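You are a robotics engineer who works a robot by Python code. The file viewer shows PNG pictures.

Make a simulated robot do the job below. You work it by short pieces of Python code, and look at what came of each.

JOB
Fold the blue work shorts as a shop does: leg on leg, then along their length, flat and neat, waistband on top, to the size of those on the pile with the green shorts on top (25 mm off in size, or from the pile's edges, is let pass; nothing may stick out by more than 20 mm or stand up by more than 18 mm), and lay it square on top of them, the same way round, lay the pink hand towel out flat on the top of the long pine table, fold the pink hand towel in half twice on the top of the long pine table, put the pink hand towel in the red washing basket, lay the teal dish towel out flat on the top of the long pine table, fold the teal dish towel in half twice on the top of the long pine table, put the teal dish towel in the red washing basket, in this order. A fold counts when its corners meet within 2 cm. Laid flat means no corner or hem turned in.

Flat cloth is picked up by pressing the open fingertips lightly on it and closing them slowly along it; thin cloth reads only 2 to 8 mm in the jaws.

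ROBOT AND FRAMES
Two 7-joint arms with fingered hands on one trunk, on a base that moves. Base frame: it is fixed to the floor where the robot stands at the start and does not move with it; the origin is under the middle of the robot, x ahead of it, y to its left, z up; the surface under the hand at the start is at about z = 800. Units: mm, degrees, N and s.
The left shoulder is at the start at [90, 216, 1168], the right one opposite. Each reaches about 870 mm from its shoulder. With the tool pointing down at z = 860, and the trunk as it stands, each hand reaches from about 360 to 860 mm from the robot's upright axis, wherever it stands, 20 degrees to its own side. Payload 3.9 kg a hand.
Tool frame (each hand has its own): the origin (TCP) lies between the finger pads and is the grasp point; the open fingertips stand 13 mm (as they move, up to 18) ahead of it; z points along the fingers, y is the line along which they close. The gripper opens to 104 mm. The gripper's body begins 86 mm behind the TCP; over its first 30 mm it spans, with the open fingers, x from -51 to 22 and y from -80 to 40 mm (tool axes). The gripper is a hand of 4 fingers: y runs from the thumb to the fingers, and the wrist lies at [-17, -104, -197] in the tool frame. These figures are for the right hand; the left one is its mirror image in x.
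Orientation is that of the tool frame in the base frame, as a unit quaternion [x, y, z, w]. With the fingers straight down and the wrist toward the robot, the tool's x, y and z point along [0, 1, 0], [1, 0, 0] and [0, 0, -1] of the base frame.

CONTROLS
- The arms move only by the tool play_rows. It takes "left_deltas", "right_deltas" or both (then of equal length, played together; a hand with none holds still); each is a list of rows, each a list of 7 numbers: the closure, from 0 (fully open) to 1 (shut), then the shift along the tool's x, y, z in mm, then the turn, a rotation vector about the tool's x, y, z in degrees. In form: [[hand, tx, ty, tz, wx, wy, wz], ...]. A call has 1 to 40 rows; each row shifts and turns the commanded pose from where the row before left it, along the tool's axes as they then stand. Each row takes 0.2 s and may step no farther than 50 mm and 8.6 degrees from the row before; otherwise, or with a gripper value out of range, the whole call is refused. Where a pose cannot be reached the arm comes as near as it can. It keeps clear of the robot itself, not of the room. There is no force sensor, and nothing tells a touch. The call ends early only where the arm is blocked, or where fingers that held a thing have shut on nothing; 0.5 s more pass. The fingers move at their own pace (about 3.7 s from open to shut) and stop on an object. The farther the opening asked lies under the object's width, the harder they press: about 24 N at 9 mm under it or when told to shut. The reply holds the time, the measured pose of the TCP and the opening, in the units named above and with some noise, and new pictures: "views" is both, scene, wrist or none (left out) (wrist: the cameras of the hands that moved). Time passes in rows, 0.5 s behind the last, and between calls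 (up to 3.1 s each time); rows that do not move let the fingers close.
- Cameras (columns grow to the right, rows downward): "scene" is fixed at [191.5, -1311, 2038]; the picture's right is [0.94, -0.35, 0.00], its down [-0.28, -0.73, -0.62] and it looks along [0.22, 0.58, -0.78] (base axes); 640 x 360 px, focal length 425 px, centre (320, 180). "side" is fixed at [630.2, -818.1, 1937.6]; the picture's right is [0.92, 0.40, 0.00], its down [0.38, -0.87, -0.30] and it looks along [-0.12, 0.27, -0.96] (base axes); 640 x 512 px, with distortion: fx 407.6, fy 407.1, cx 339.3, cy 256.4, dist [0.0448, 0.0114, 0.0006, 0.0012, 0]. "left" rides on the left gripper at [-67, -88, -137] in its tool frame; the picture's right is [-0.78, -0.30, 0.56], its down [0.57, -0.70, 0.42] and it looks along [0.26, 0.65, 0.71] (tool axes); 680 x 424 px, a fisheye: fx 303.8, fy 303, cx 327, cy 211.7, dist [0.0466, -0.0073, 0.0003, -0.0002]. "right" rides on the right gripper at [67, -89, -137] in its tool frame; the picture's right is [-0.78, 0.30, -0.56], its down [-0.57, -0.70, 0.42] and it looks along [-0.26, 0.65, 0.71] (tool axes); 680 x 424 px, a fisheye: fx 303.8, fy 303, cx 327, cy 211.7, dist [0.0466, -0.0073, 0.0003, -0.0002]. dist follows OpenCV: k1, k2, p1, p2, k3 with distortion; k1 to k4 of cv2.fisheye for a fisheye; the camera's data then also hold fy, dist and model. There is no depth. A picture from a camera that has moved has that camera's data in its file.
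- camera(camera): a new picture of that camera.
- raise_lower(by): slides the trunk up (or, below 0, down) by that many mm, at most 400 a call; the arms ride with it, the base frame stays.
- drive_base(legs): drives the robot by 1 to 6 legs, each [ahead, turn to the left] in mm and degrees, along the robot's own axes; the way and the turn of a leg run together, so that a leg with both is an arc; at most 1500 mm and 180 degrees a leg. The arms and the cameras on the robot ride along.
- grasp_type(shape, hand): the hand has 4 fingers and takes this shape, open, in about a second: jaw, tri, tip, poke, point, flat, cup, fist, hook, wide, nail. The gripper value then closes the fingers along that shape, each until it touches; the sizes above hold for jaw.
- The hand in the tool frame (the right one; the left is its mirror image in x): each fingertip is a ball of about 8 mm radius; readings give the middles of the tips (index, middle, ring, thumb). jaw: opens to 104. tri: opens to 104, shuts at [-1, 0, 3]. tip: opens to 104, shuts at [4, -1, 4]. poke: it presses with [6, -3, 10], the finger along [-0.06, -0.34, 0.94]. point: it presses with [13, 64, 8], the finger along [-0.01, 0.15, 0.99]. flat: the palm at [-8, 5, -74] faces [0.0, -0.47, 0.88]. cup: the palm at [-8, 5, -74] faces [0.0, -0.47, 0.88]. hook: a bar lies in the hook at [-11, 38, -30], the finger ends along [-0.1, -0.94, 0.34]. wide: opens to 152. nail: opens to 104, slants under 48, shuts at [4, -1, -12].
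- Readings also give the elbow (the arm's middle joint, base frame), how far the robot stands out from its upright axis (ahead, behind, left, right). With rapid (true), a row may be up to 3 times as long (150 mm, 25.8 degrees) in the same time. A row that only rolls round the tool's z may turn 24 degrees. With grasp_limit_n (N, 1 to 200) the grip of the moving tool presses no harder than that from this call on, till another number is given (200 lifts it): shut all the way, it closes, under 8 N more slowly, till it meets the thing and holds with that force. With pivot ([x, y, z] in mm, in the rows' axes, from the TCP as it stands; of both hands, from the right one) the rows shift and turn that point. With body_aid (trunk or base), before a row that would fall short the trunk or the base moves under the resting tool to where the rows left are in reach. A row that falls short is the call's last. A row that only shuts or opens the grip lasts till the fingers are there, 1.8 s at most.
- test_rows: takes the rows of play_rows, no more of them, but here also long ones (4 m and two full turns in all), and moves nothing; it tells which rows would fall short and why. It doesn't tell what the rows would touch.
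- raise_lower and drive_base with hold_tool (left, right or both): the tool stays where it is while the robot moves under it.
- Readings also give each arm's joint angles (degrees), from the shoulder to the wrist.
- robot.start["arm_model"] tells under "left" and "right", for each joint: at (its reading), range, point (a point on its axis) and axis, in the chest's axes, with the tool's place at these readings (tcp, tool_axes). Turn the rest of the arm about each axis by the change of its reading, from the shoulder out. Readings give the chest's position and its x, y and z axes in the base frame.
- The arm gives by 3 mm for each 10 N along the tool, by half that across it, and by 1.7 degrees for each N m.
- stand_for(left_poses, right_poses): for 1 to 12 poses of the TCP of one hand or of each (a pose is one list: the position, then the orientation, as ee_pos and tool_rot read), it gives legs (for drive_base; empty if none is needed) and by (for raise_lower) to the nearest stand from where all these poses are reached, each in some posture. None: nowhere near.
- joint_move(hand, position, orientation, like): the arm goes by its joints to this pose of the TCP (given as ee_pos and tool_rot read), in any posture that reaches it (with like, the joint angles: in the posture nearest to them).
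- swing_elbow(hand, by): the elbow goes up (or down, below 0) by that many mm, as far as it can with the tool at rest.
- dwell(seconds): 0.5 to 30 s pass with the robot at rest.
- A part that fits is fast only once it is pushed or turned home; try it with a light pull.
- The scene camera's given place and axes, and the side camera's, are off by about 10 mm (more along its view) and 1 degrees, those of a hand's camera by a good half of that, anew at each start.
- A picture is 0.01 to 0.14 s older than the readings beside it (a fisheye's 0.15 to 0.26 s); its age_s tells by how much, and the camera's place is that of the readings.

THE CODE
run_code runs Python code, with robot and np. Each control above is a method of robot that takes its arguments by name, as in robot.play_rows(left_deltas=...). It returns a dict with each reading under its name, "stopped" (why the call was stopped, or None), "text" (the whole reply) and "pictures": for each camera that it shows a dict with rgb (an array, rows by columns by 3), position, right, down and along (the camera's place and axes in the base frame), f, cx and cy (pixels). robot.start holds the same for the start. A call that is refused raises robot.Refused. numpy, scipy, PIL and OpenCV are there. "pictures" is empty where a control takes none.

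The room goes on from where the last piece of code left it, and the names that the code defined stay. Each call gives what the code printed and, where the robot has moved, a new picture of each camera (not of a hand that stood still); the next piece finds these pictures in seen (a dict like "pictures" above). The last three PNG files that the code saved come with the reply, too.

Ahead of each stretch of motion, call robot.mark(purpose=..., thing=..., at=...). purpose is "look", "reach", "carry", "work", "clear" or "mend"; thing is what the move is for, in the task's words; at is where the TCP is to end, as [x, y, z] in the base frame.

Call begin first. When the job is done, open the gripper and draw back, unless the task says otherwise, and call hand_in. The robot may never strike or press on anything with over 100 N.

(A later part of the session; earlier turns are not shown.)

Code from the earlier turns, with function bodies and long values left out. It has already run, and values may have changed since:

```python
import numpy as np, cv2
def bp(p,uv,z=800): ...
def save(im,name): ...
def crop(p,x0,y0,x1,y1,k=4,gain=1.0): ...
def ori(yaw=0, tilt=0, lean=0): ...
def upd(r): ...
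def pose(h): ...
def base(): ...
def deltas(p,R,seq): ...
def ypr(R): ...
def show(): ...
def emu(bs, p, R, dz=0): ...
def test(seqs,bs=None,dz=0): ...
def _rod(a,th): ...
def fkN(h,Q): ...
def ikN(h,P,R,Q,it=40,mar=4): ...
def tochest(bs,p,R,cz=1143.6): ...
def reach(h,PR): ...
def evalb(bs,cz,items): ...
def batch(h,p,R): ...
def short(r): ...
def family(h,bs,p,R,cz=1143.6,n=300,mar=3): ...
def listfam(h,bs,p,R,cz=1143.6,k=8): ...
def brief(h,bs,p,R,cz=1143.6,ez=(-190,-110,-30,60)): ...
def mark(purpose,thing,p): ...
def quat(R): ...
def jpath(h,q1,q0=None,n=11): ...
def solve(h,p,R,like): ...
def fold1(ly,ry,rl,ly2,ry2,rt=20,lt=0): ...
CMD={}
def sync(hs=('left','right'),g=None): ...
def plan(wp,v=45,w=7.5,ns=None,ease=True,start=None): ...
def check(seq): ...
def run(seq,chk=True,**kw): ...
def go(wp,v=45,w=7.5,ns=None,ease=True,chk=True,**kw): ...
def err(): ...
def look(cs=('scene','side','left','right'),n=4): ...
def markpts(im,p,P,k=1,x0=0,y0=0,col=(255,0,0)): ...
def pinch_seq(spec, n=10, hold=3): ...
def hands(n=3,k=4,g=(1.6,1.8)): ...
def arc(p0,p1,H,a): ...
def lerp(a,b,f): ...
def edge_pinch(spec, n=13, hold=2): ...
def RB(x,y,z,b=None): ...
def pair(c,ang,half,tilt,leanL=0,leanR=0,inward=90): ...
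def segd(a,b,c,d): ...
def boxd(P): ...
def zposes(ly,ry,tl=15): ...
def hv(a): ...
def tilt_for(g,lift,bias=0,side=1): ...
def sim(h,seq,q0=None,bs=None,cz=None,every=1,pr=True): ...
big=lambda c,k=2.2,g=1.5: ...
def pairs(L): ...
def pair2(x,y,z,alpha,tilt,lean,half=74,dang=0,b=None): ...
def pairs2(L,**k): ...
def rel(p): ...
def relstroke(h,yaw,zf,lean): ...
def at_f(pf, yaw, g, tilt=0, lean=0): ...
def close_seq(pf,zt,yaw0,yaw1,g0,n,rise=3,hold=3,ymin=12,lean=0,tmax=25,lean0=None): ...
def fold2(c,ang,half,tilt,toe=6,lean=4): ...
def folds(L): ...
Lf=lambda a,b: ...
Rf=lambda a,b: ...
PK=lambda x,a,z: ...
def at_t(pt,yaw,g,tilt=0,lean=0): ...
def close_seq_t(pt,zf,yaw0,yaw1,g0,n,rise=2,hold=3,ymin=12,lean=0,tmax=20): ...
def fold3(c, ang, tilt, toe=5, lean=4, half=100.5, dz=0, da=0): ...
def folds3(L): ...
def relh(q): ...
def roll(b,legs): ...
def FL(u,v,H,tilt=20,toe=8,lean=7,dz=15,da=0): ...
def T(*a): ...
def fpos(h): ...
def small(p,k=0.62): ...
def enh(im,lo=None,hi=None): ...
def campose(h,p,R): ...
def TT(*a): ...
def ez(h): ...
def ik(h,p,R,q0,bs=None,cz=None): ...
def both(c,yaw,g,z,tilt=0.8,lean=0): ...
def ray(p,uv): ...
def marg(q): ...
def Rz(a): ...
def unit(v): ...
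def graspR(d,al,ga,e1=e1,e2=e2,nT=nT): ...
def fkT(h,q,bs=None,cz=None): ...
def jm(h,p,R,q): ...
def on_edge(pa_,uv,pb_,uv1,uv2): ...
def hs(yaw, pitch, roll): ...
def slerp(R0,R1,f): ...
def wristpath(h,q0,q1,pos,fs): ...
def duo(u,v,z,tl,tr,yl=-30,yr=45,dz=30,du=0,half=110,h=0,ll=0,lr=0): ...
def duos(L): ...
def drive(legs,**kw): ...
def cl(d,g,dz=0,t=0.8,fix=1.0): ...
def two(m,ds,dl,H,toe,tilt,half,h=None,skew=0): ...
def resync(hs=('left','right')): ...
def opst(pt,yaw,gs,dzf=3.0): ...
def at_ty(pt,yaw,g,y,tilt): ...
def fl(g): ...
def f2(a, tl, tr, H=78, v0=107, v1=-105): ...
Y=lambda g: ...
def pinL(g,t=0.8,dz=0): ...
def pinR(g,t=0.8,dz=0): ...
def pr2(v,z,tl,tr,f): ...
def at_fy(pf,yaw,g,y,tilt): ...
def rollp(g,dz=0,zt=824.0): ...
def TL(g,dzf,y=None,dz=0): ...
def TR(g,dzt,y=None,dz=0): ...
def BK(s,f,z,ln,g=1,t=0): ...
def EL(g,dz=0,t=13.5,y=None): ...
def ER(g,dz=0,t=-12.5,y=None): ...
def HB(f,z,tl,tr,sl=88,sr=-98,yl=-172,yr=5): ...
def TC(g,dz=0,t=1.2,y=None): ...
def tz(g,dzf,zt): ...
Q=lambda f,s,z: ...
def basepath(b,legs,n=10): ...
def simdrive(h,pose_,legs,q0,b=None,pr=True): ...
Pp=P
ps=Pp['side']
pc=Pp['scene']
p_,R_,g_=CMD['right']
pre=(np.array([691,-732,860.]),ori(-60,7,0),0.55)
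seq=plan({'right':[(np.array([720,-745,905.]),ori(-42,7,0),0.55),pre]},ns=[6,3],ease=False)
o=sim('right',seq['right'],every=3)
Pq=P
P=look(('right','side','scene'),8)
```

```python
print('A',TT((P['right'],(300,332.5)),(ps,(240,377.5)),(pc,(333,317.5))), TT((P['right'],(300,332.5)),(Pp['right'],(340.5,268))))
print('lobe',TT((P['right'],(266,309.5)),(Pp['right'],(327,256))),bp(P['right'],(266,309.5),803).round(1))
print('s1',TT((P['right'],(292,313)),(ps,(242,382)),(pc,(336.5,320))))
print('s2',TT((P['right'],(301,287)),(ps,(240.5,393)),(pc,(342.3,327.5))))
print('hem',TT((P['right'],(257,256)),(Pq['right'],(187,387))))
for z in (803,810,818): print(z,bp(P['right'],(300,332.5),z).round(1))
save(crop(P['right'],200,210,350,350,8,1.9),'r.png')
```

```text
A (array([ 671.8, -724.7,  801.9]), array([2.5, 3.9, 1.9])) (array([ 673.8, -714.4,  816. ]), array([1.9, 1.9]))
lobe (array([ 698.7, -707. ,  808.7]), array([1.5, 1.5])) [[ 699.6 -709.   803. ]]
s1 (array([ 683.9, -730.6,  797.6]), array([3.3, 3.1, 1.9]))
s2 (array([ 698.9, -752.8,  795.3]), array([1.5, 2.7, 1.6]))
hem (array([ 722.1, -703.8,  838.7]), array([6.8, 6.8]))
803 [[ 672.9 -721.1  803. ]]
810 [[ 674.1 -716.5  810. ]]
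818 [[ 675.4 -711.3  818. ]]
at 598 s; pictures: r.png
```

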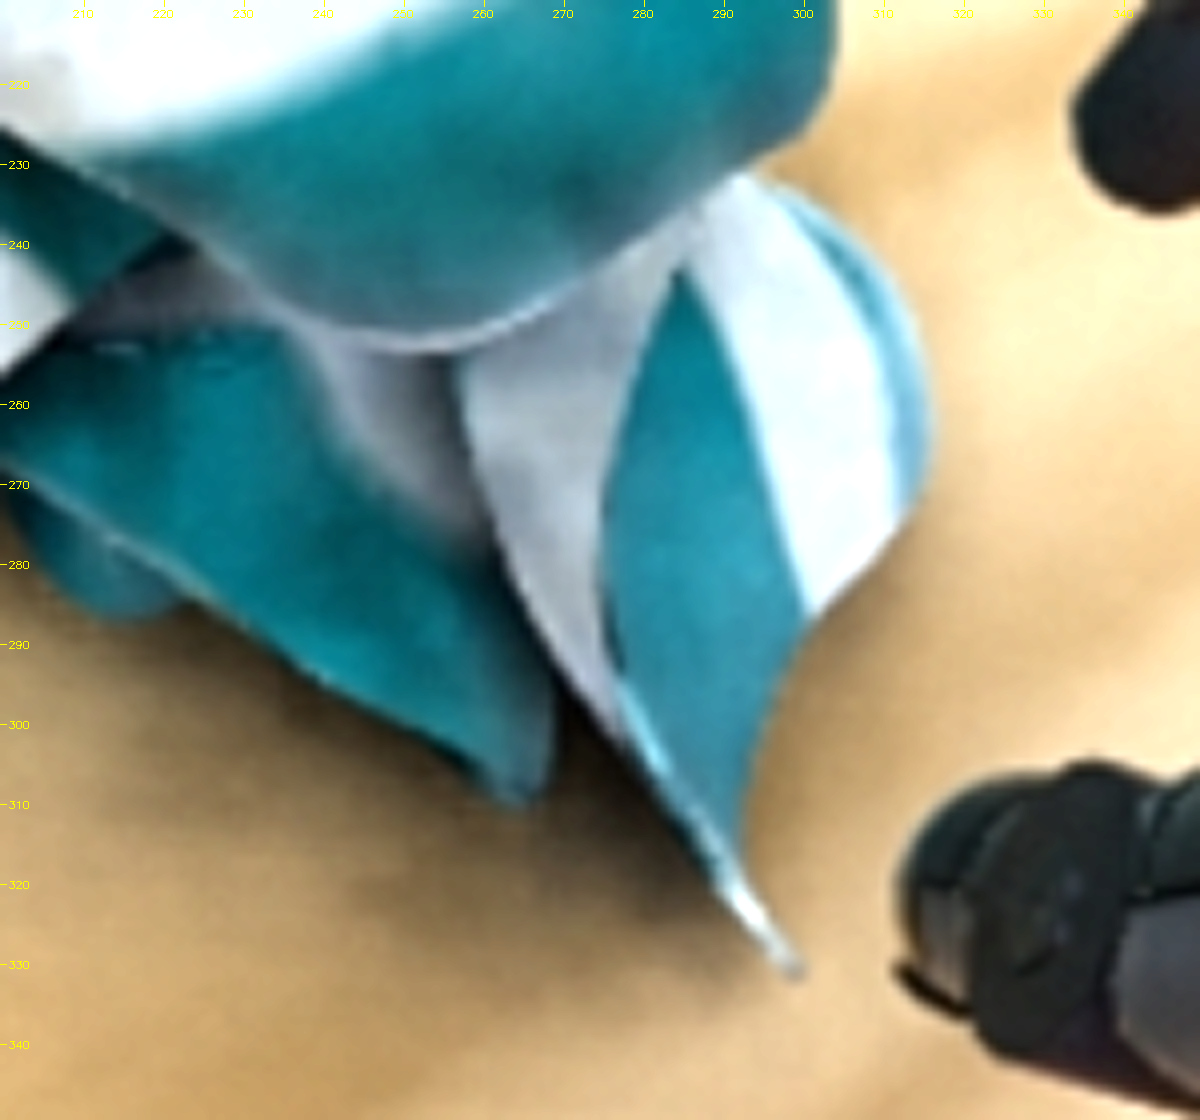

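```python
cA=np.array([690,-722.])
def gA(g,zf,zt,yaw=-62):
    y=Y(g); t=np.degrees(np.arcsin((zf-zt+0.7)/(2*y))); return both(cA,yaw,g,(zf+zt)/2,t)
wp=[gA(0.55,828,822),gA(0.55,813,810.5),gA(0.65,812.5,810.3),gA(0.75,812.5,810.3),gA(0.85,812.5,810.6),gA(1,812.5,811),gA(1,812.5,811)]
mark('reach','teal dish towel',wp[-1][0])
seq=plan({'right':wp},ns=[3,3,2,2,2,2,2],ease=False)
r=run(seq,grasp_limit_n=15); show(); err()
P=look(('right',),8)
save(crop(P['right'],220,180,420,360,6,1.9),'r.png')
```

```text
t 602.0 stopped None base [ 246.2 -129.7   -0.3] chest z 1229.2
left [724.6 152.  974.8] ypr [-46.    0.    0.1] gap 49.9 q [52.0, 106.0, -68.0, 132.0, 98.0, -30.0, -9.0] elb [ 369.  372. 1310.]
   tips [[-11.0, 33.9, 4.8], [11.3, 34.6, 4.2], [31.6, 34.5, -0.1], [0.4, -34.5, 3.6]]
right [ 690.5 -722.2  817.5] ypr [-62.2   5.6  -0.2] gap 0.0 q [8.0, 93.0, -56.0, 102.0, 22.0, -51.0, 122.0] elb [ 348. -640. 1223.]
   tips [[6.5, 4.4, 4.8], [-10.4, 4.8, 4.6], [-29.3, 0.9, 0.5], [0.5, -9.7, 3.6]]
left cmd [724.6 152.1 975. ] g 0.50 err [ 0.  -0.1 -0.2] rot [-0.   0.   0.1] gap 49.9 
    tipsT [[740.3, 120.0, 970.0], [756.8, 135.0, 970.6], [771.3, 149.1, 975.0], [701.0, 177.1, 971.2]] 
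    tool [[-11.0, 33.9, 4.8], [11.3, 34.6, 4.2], [31.6, 34.5, -0.1], [0.4, -34.5, 3.6]]
right cmd [ 689.8 -721.7  815.2] g 1.00 err [ 0.7 -0.5  2.3] rot [ 0.1 -0.2  0.2] gap 0.0 
    tipsT [[698.5, -723.5, 813.1], [683.7, -731.7, 813.4], [665.0, -736.7, 817.2], [686.6, -713.8, 813.0]] 
    tool [[6.5, 4.4, 4.8], [-10.4, 4.8, 4.6], [-29.3, 0.9, 0.5], [0.5, -9.7, 3.6]]
at 602 s; pictures: scene, right, side, r.png
```

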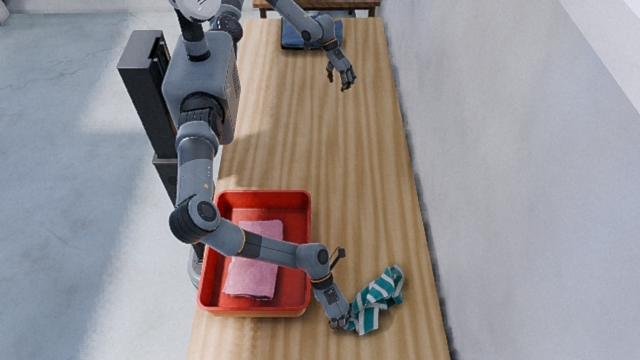

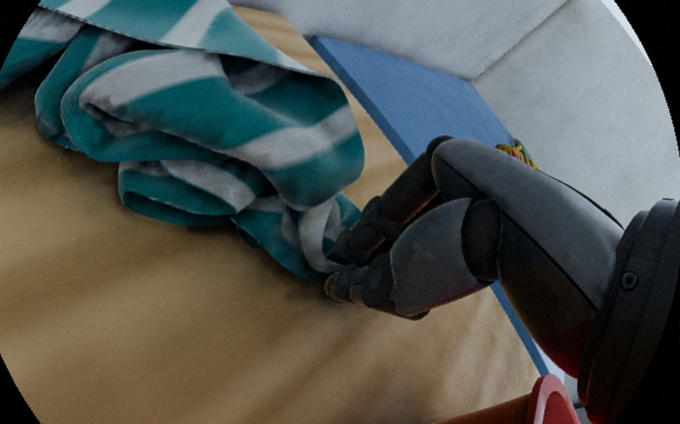

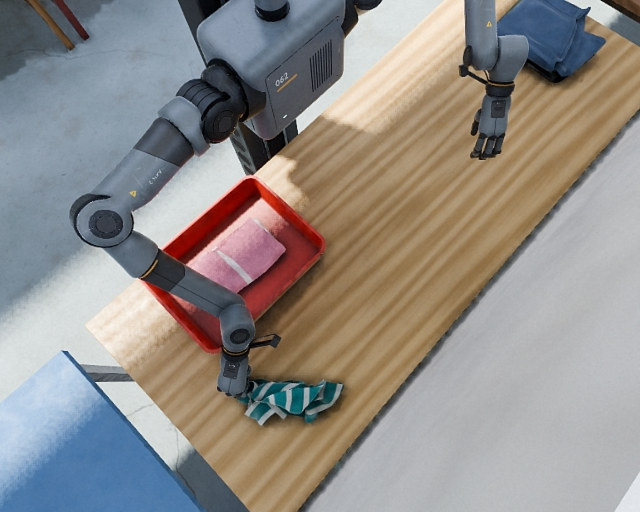

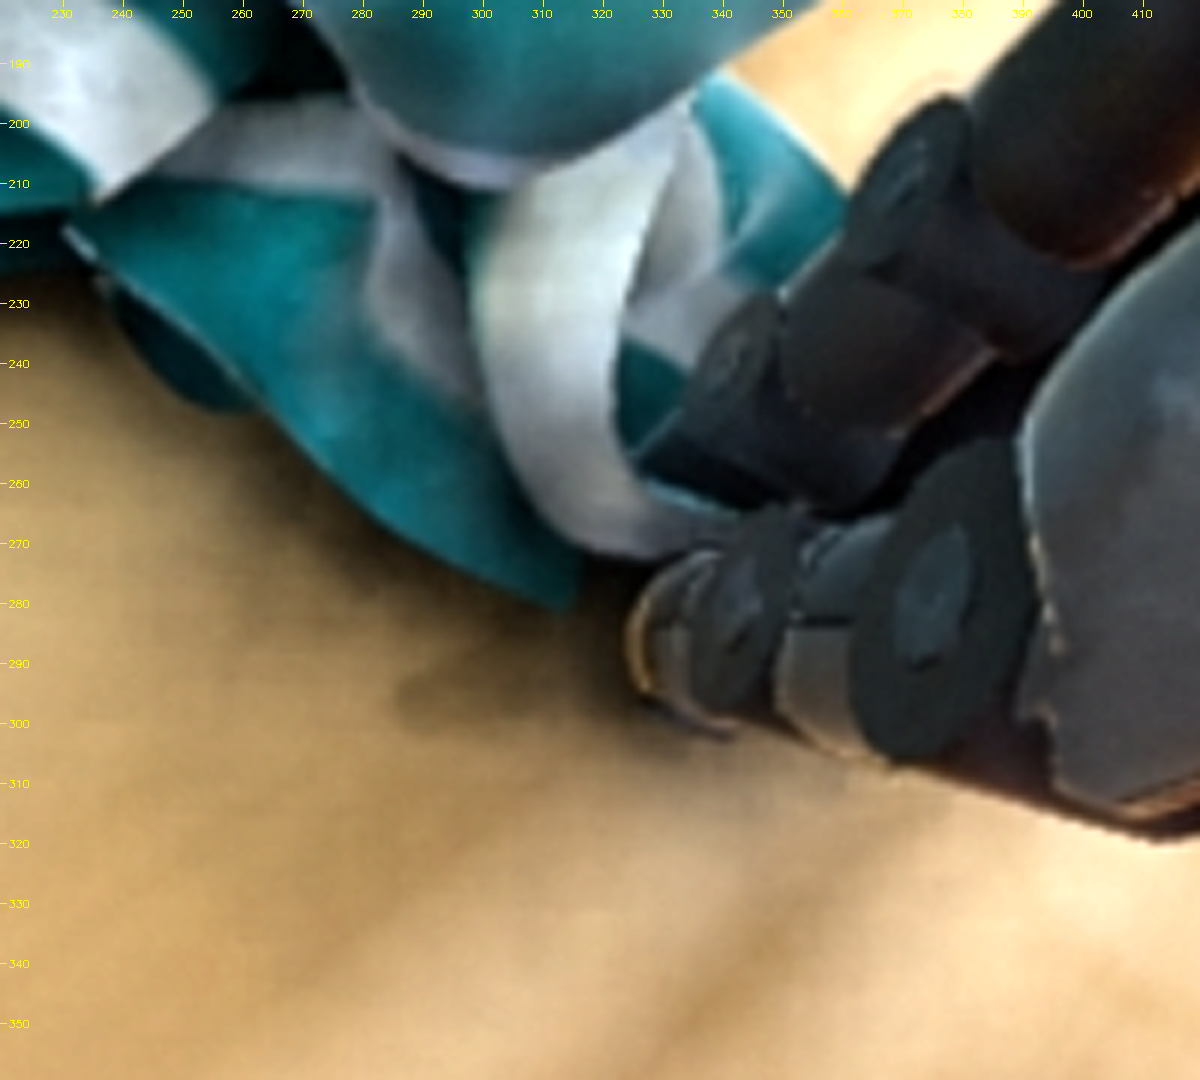

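```python
pa,Ra,_=CMD['right']
tg=np.array([735,-700,1010.])
mark('carry','teal dish towel',tg)
seq=plan({'right':[(pa+[2,0,25],Ra,1),(tg,ori(-40,8,0),1)]},ns=[3,8],ease=False)
o=sim('right',seq['right'],every=4)
r=run(seq); show()
P=look(('right','side','scene'),4)
save(big('right',2.0,1.5),'r.png'); save(crop(P['scene'],290,200,450,360,6,1.3),'c.png')
```

```text
0 [ 690. -722.  821.] e 0.0 [8, 93, -56, 103, 22, -51, 122] el [ 346. -642. 1226.] wr [ 617. -620. 1006.] box 440.0
4 [ 696. -720.  868.] e 0.0 [8, 102, -54, 109, 24, -47, 120] el [ 340. -640. 1270.] wr [ 613. -625. 1052.] box 439.0
8 [ 719. -709.  953.] e 0.0 [10, 116, -52, 116, 30, -37, 112] el [ 331. -622. 1339.] wr [ 616. -629. 1135.] box 444.0
10 [ 735. -700. 1010.] e 0.0 [12, 123, -48, 118, 40, -32, 103] el [ 325. -606. 1373.] wr [ 624. -629. 1190.] box 449.0
t 605.6 stopped None base [ 246.1 -129.7   -0.3] chest z 1229.1
left [724.7 152.  974.8] ypr [-46.    0.    0.1] gap 49.9 q [52.0, 106.0, -68.0, 132.0, 98.0, -30.0, -9.0] elb [ 369.  372. 1310.]
   tips [[-11.0, 33.9, 4.8], [11.3, 34.6, 4.2], [31.6, 34.5, -0.1], [0.4, -34.5, 3.6]]
right [ 735.6 -700.1 1011.2] ypr [-40.2   7.7  -0.4] gap 0.0 q [11.0, 124.0, -48.0, 118.0, 41.0, -32.0, 102.0] elb [ 327. -602. 1374.]
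   tips [[7.0, 3.2, 3.7], [-10.9, 2.9, 4.0], [-29.3, 0.9, 0.5], [-2.1, -7.5, 2.6]]
at 607 s; pictures: scene, right, side, r.png, c.png
```

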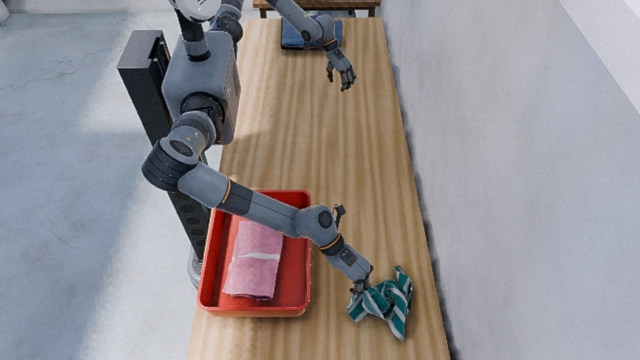

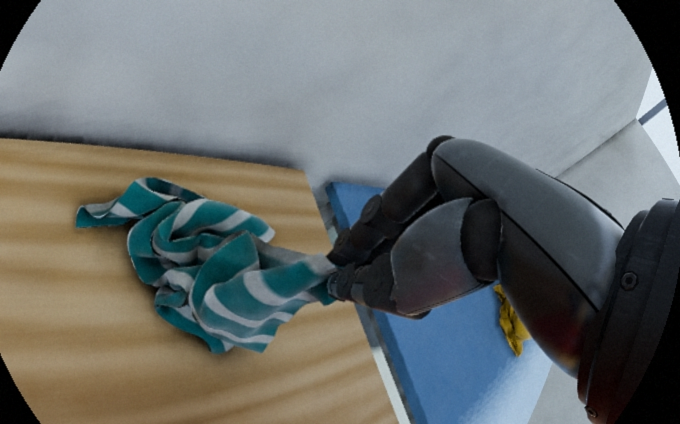

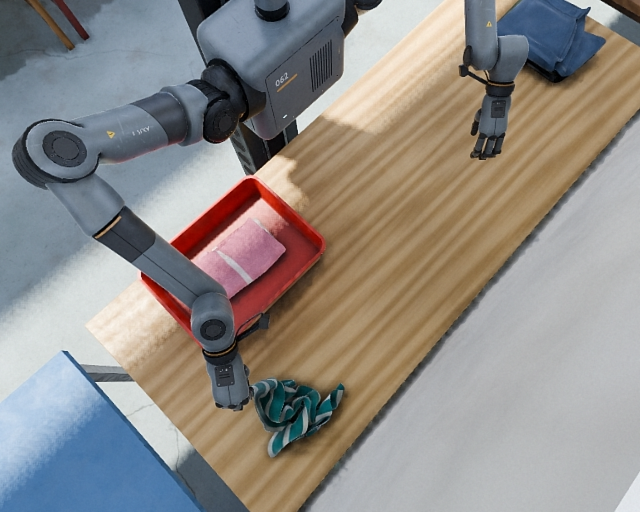

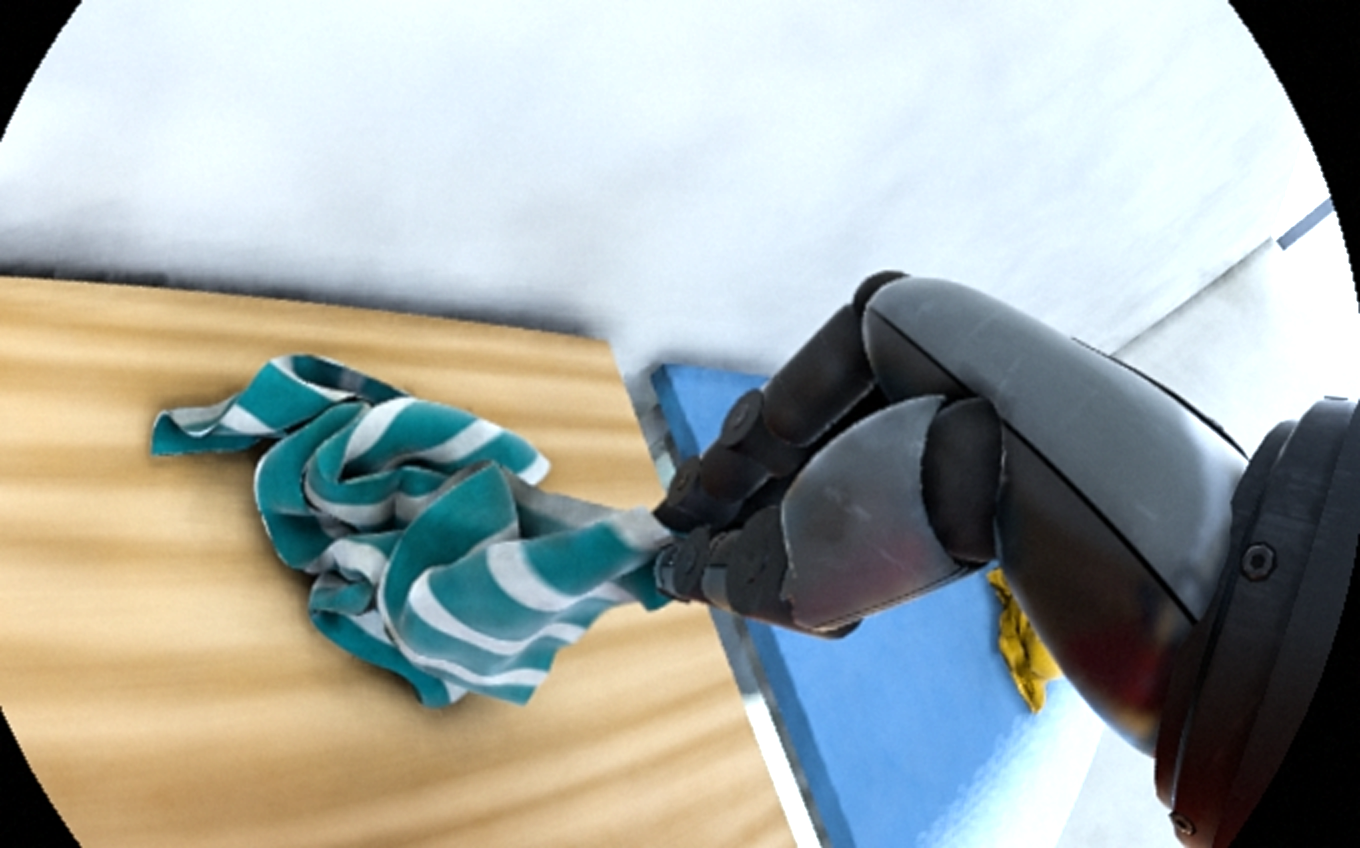

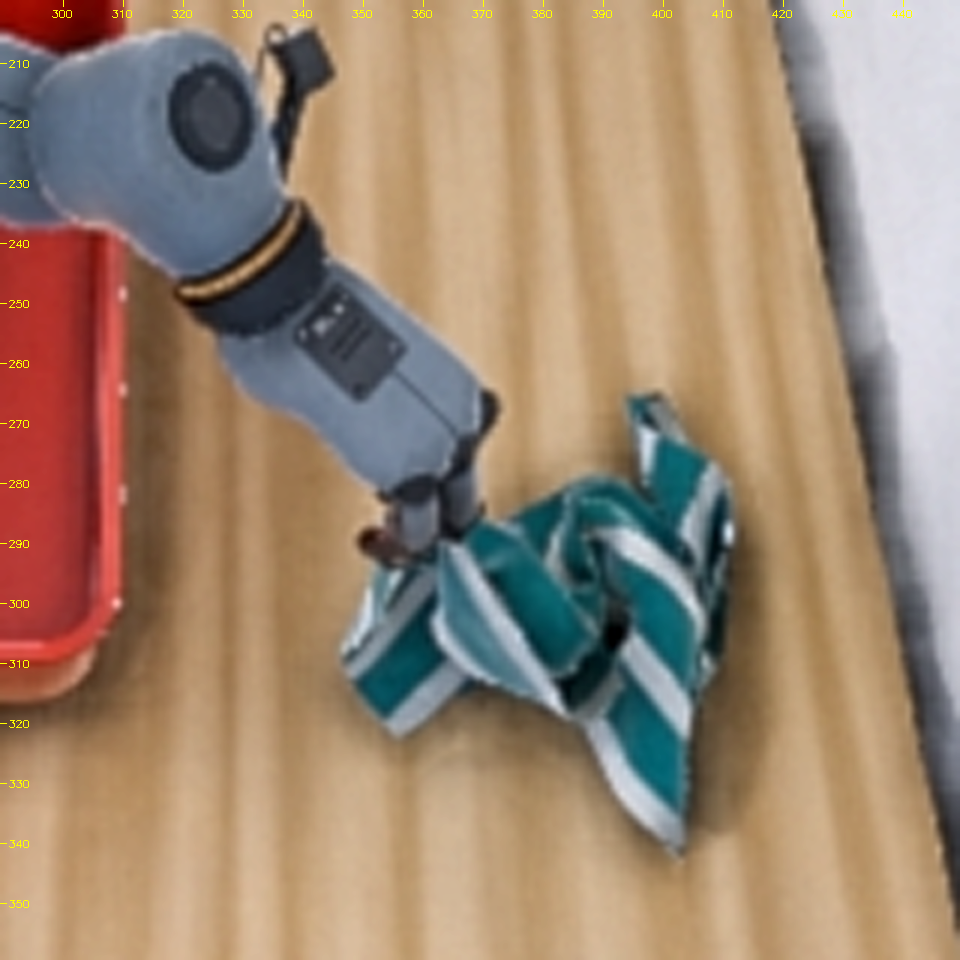

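```python
wp=[(np.array([775,-620,1200.]),ori(-25,15,0),1),(np.array([790,-430,1330.]),ori(-10,22,0),1),(np.array([760,-170,1380.]),ori(0,25,0),1)]
seq=plan({'right':wp},ns=[7,7,9],ease=False)
o=sim('right',seq['right'],every=2); print(check(seq))
```

```text
0 [ 742. -695. 1041.] e 0.0 [12, 127, -46, 119, 44, -30, 99] el [ 321. -595. 1390.] wr [ 626. -626. 1219.] box 448.0
2 [ 756. -677. 1099.] e 0.0 [13, 135, -42, 121, 54, -26, 92] el [ 313. -572. 1421.] wr [ 629. -614. 1272.] box 439.0
4 [ 767. -651. 1153.] e 0.0 [14, 142, -36, 123, 65, -24, 84] el [ 306. -546. 1447.] wr [ 631. -595. 1321.] box 425.0
6 [ 775. -620. 1200.] e 0.0 [20, 143, -33, 124, 76, -27, 73] el [ 290. -540. 1451.] wr [ 630. -571. 1363.] box 406.0
8 [ 781. -577. 1245.] e 0.0 [26, 143, -27, 126, 84, -31, 67] el [ 278. -538. 1450.] wr [ 628. -538. 1402.] box 384.0
10 [ 786. -520. 1286.] e 0.0 [27, 143, -18, 127, 89, -36, 64] el [ 276. -536. 1452.] wr [ 625. -491. 1438.] box 357.0
12 [ 790. -459. 1319.] e 0.0 [25, 142, -6, 127, 92, -40, 65] el [ 281. -532. 1456.] wr [ 622. -440. 1465.] box 333.0
14 [ 790. -402. 1339.] e 0.0 [20, 143, 5, 127, 94, -42, 69] el [ 291. -524. 1463.] wr [ 618. -392. 1481.] box 312.0
16 [ 786. -345. 1355.] e 0.0 [12, 143, 19, 126, 94, -47, 72] el [ 308. -518. 1468.] wr [ 613. -342. 1495.] box 297.0
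18 [ 780. -288. 1368.] e 0.0 [2, 143, 36, 123, 93, -53, 76] el [ 333. -513. 1471.] wr [ 605. -291. 1506.] box 286.0
20 [ 772. -229. 1377.] e 0.0 [-15, 143, 58, 121, 88, -62, 80] el [ 374. -510. 1466.] wr [ 595. -239. 1513.] box 280.0
22 [ 760. -170. 1380.] e 22.3 [-32, 143, 78, 120, 81, -69, 84] el [ 411. -513. 1449.] wr [ 580. -211. 1515.] box 270.0
None
at 607 s; pictures: scene, side
```

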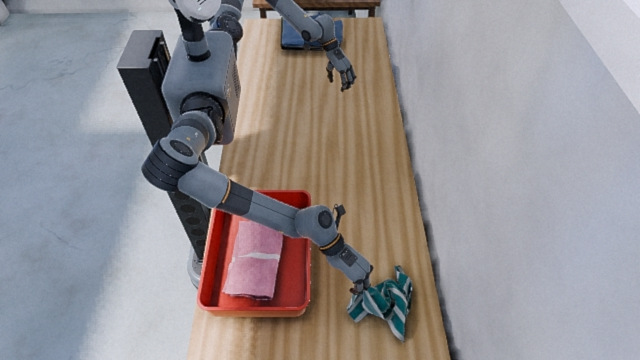

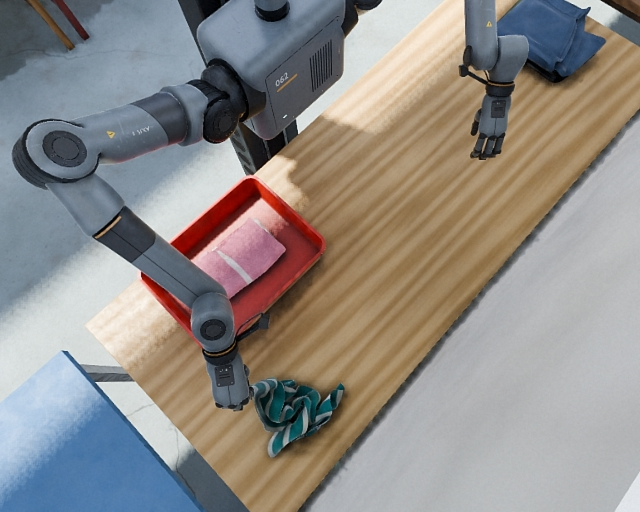

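```python
wp=[(np.array([800,-590,1110.]),ori(-20,15,0),1),(np.array([835,-360,1190.]),ori(-5,22,0),1),(np.array([815,-200,1290.]),ori(0,28,0),1),(np.array([790,-160,1390.]),ori(0,30,0),1)]
seq=plan({'right':wp},ns=[6,7,6,4],ease=False)
o=sim('right',seq['right'],every=2); print(check(seq))
```

```text
0 [ 748. -687. 1029.] e 0.0 [12, 124, -46, 119, 41, -31, 100] el [ 324. -603. 1378.] wr [ 630. -621. 1206.] box 445.0
2 [ 772. -654. 1064.] e 0.0 [13, 126, -41, 120, 44, -30, 95] el [ 323. -598. 1386.] wr [ 641. -598. 1236.] box 434.0
4 [ 792. -613. 1096.] e 0.0 [14, 126, -36, 123, 46, -30, 90] el [ 323. -595. 1390.] wr [ 649. -570. 1262.] box 417.0
6 [ 807. -564. 1123.] e 0.0 [14, 125, -30, 126, 48, -33, 87] el [ 325. -597. 1388.] wr [ 655. -533. 1283.] box 393.0
8 [ 821. -498. 1145.] e 0.0 [9, 112, -12, 129, 49, -47, 79] el [ 342. -622. 1336.] wr [ 661. -478. 1299.] box 362.0
10 [ 831. -426. 1166.] e 0.0 [31, 90, -23, 132, 43, -67, 70] el [ 398. -633. 1245.] wr [ 665. -416. 1315.] box 331.0
12 [ 835. -360. 1190.] e 0.0 [44, 79, -31, 133, 40, -75, 69] el [ 448. -616. 1223.] wr [ 664. -362. 1333.] box 307.0
14 [ 832. -299. 1219.] e 0.0 [55, 70, -37, 132, 38, -85, 70] el [ 499. -587. 1218.] wr [ 656. -305. 1356.] box 285.0
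16 [ 824. -241. 1252.] e 0.0 [66, 61, -42, 131, 36, -92, 72] el [ 543. -551. 1228.] wr [ 644. -253. 1383.] box 272.0
18 [ 815. -200. 1290.] e 0.0 [74, 55, -44, 128, 37, -97, 73] el [ 570. -519. 1247.] wr [ 630. -217. 1414.] box 266.0
20 [ 804. -175. 1336.] e 0.0 [82, 51, -44, 124, 40, -102, 72] el [ 587. -490. 1275.] wr [ 617. -191. 1457.] box 269.0
22 [ 790. -160. 1390.] e 0.0 [90, 48, -42, 120, 44, -106, 71] el [ 594. -465. 1308.] wr [ 601. -177. 1508.] box 282.0
None
at 607 s; pictures: scene, side
```

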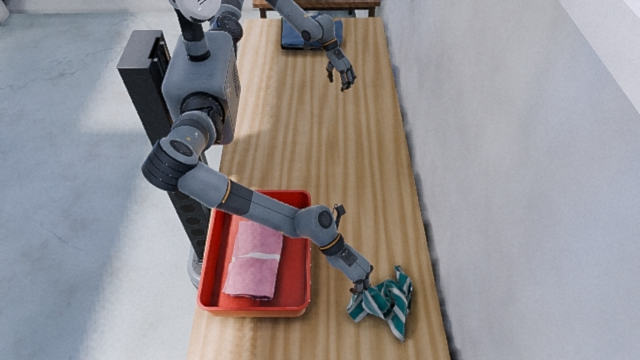

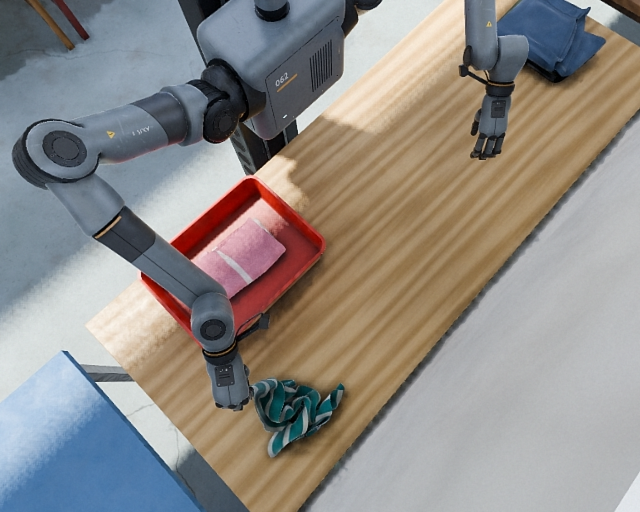

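```python
wp=[(np.array([800,-590,1110.]),ori(-20,15,0),1),(np.array([835,-360,1190.]),ori(-5,24,0),1),(np.array([820,-200,1290.]),ori(0,32,0),1),(np.array([800,-150,1400.]),ori(0,38,0),1)]
seq=plan({'right':wp},ns=[6,7,6,5],ease=False)
mark('carry','teal dish towel',wp[-1][0])
r=run(seq); show()
r=robot.dwell(seconds=1.0); upd(r)
P=look(('right','left','side','scene'),4)
save(big('left',2.0,1.5),'l.png'); save(crop(P['scene'],280,0,500,200,6,1.3),'c.png'); save(big('right',2.0,1.5),'r.png')
```

```text
t 611.9 stopped None base [ 246.1 -129.7   -0.3] chest z 1229.5
left [725.  151.9 974.6] ypr [-46.   -0.1   0.1] gap 49.9 q [52.0, 106.0, -68.0, 132.0, 98.0, -30.0, -9.0] elb [ 369.  372. 1310.]
   tips [[-11.0, 33.9, 4.8], [11.3, 34.6, 4.2], [31.6, 34.5, -0.1], [0.4, -34.5, 3.6]]
right [ 804.1 -149.1 1400.6] ypr [-0.1 37.8  0.1] gap 0.0 q [90.0, 48.0, -46.0, 120.0, 36.0, -101.0, 72.0] elb [ 594. -464. 1308.]
   tips [[7.3, 2.3, 4.3], [-10.9, 2.9, 4.0], [-29.3, 0.9, 0.5], [-3.0, -6.5, 3.2]]
at 621 s; pictures: scene, right, side, l.png, c.png, r.png
```

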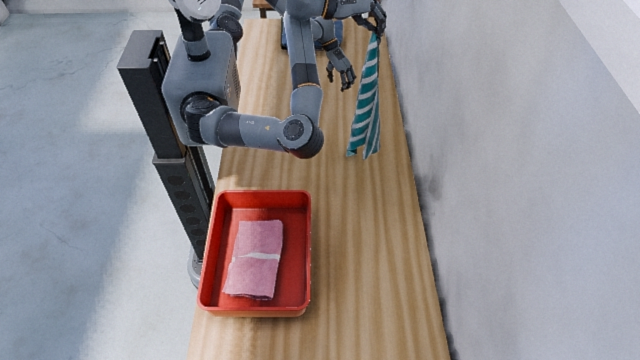

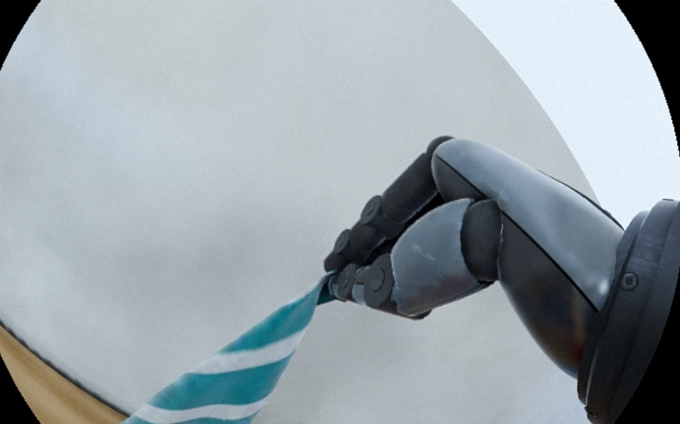

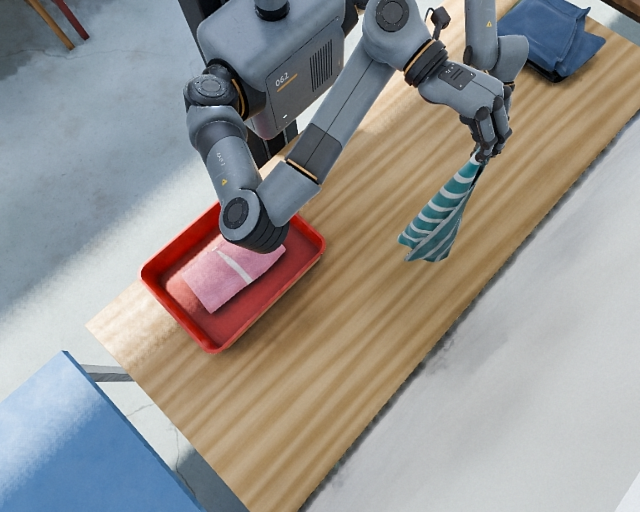

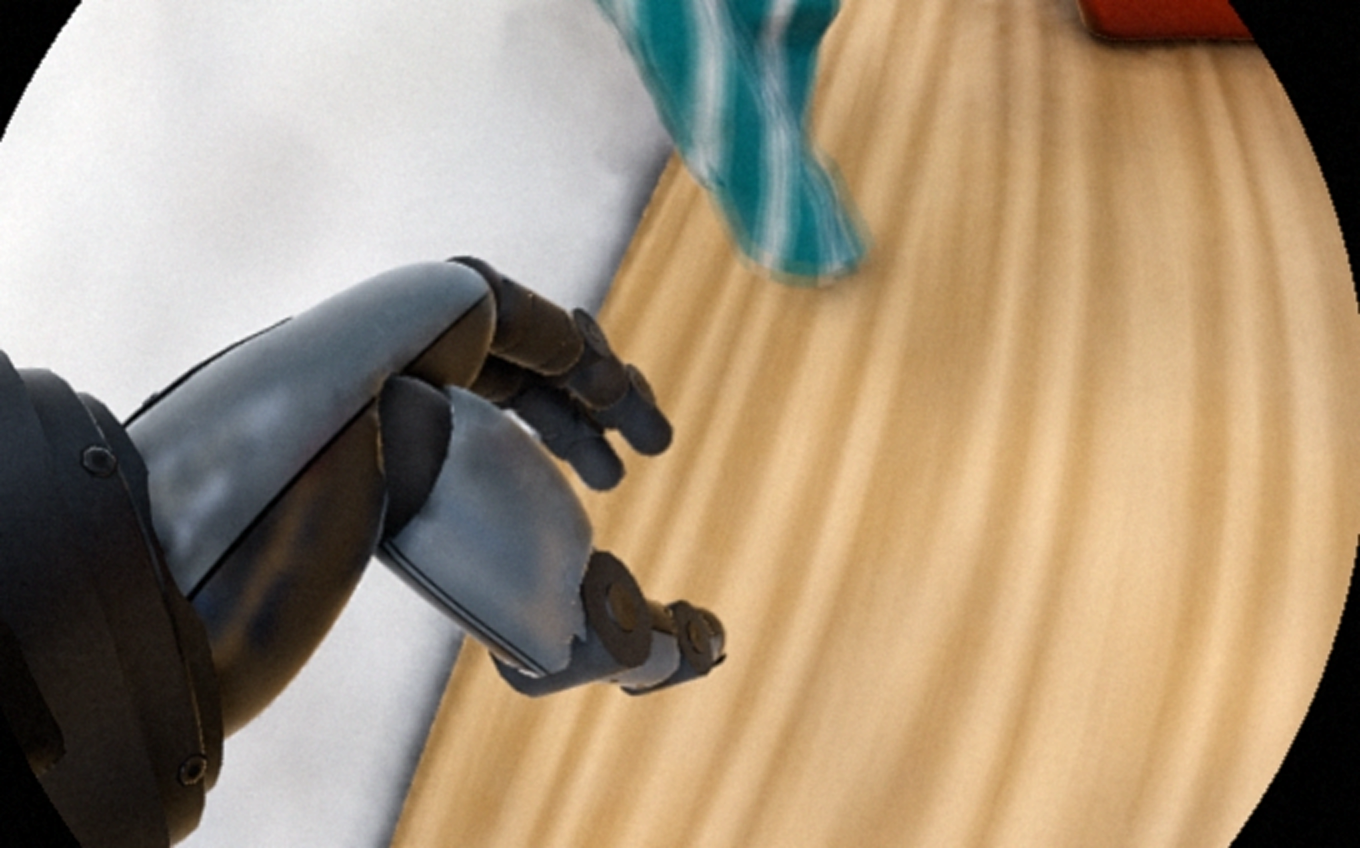

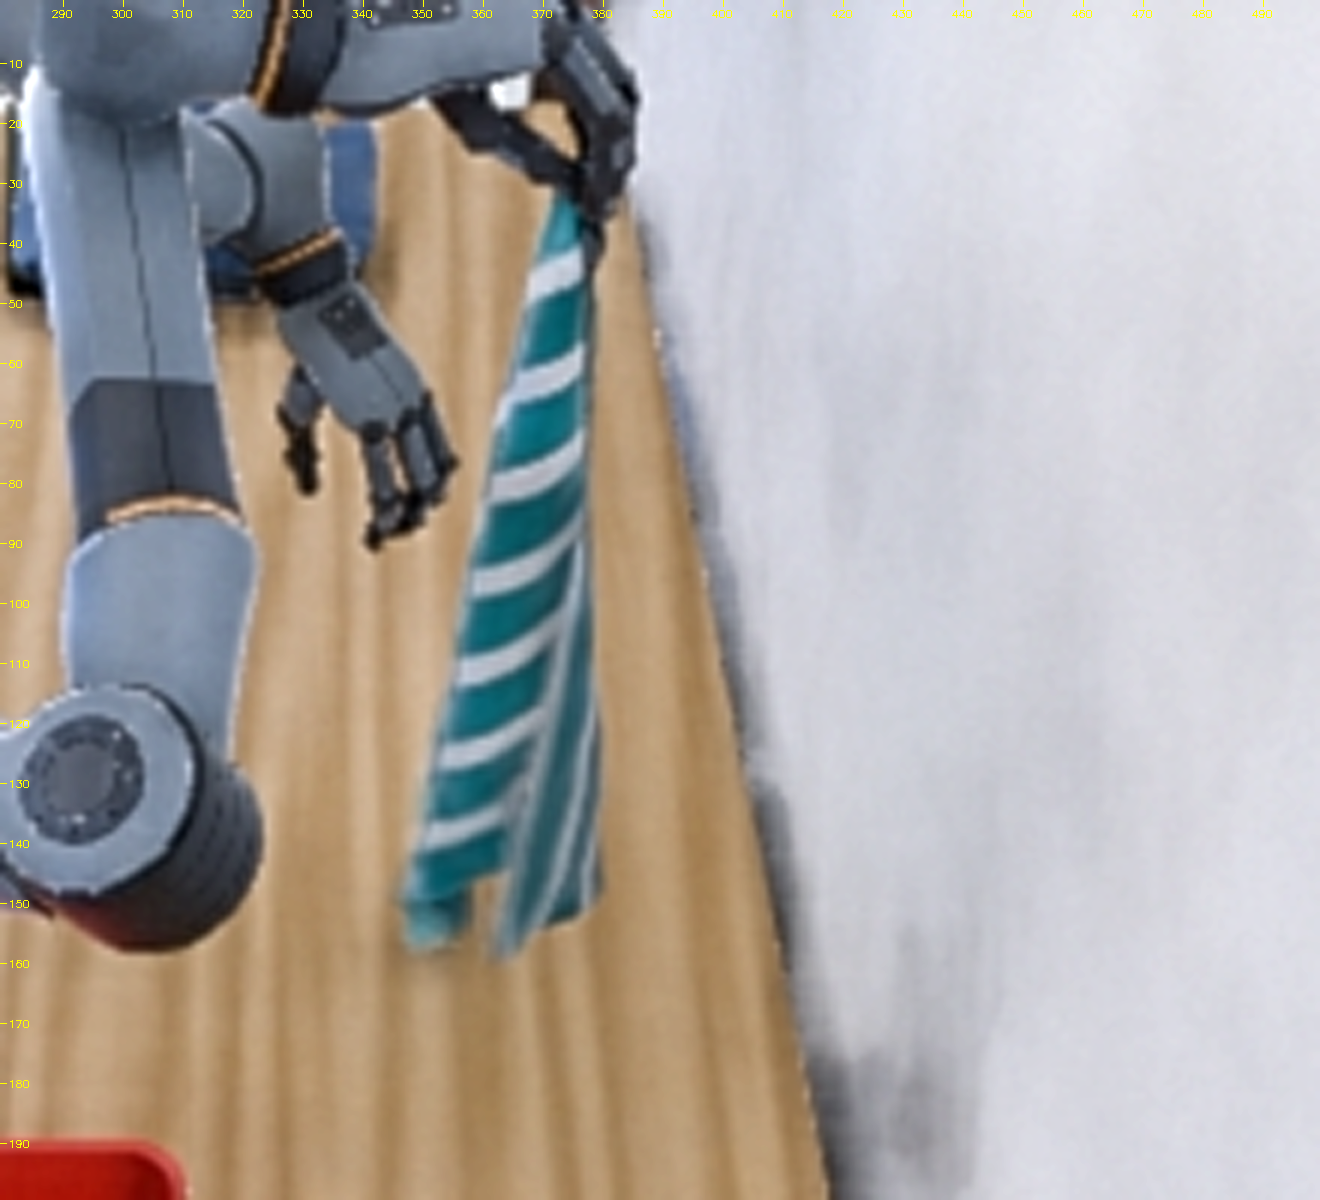

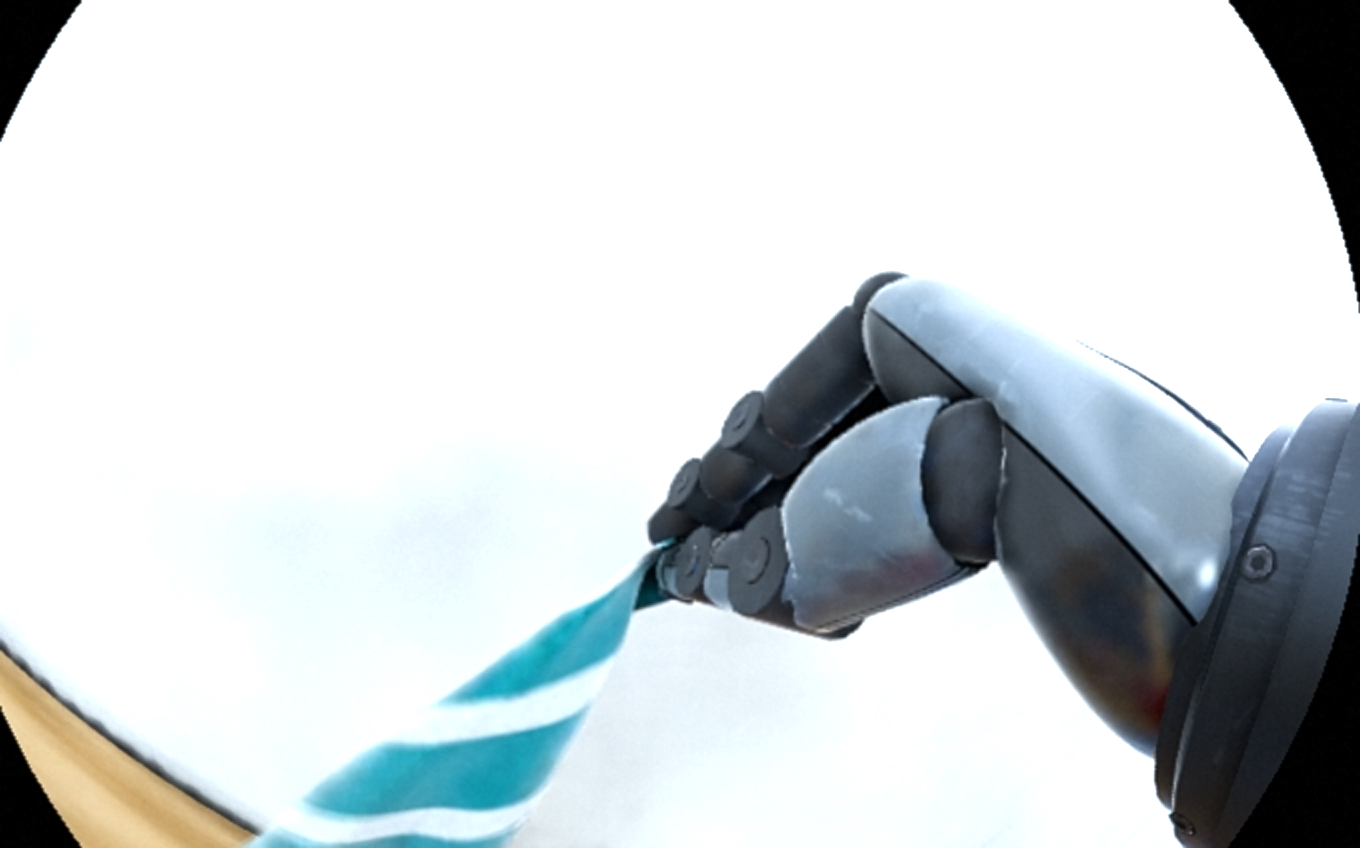

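```python
P=look(('left','side','scene'),1)
save(crop(P['left'],270,0,470,170,6,1.6),'l.png'); save(crop(P['scene'],330,80,400,170,12,1.3),'c.png'); save(crop(P['side'],385,145,495,275,9,1.4),'s.png')
```

```text
at 623 s; pictures: l.png, c.png, s.png
```

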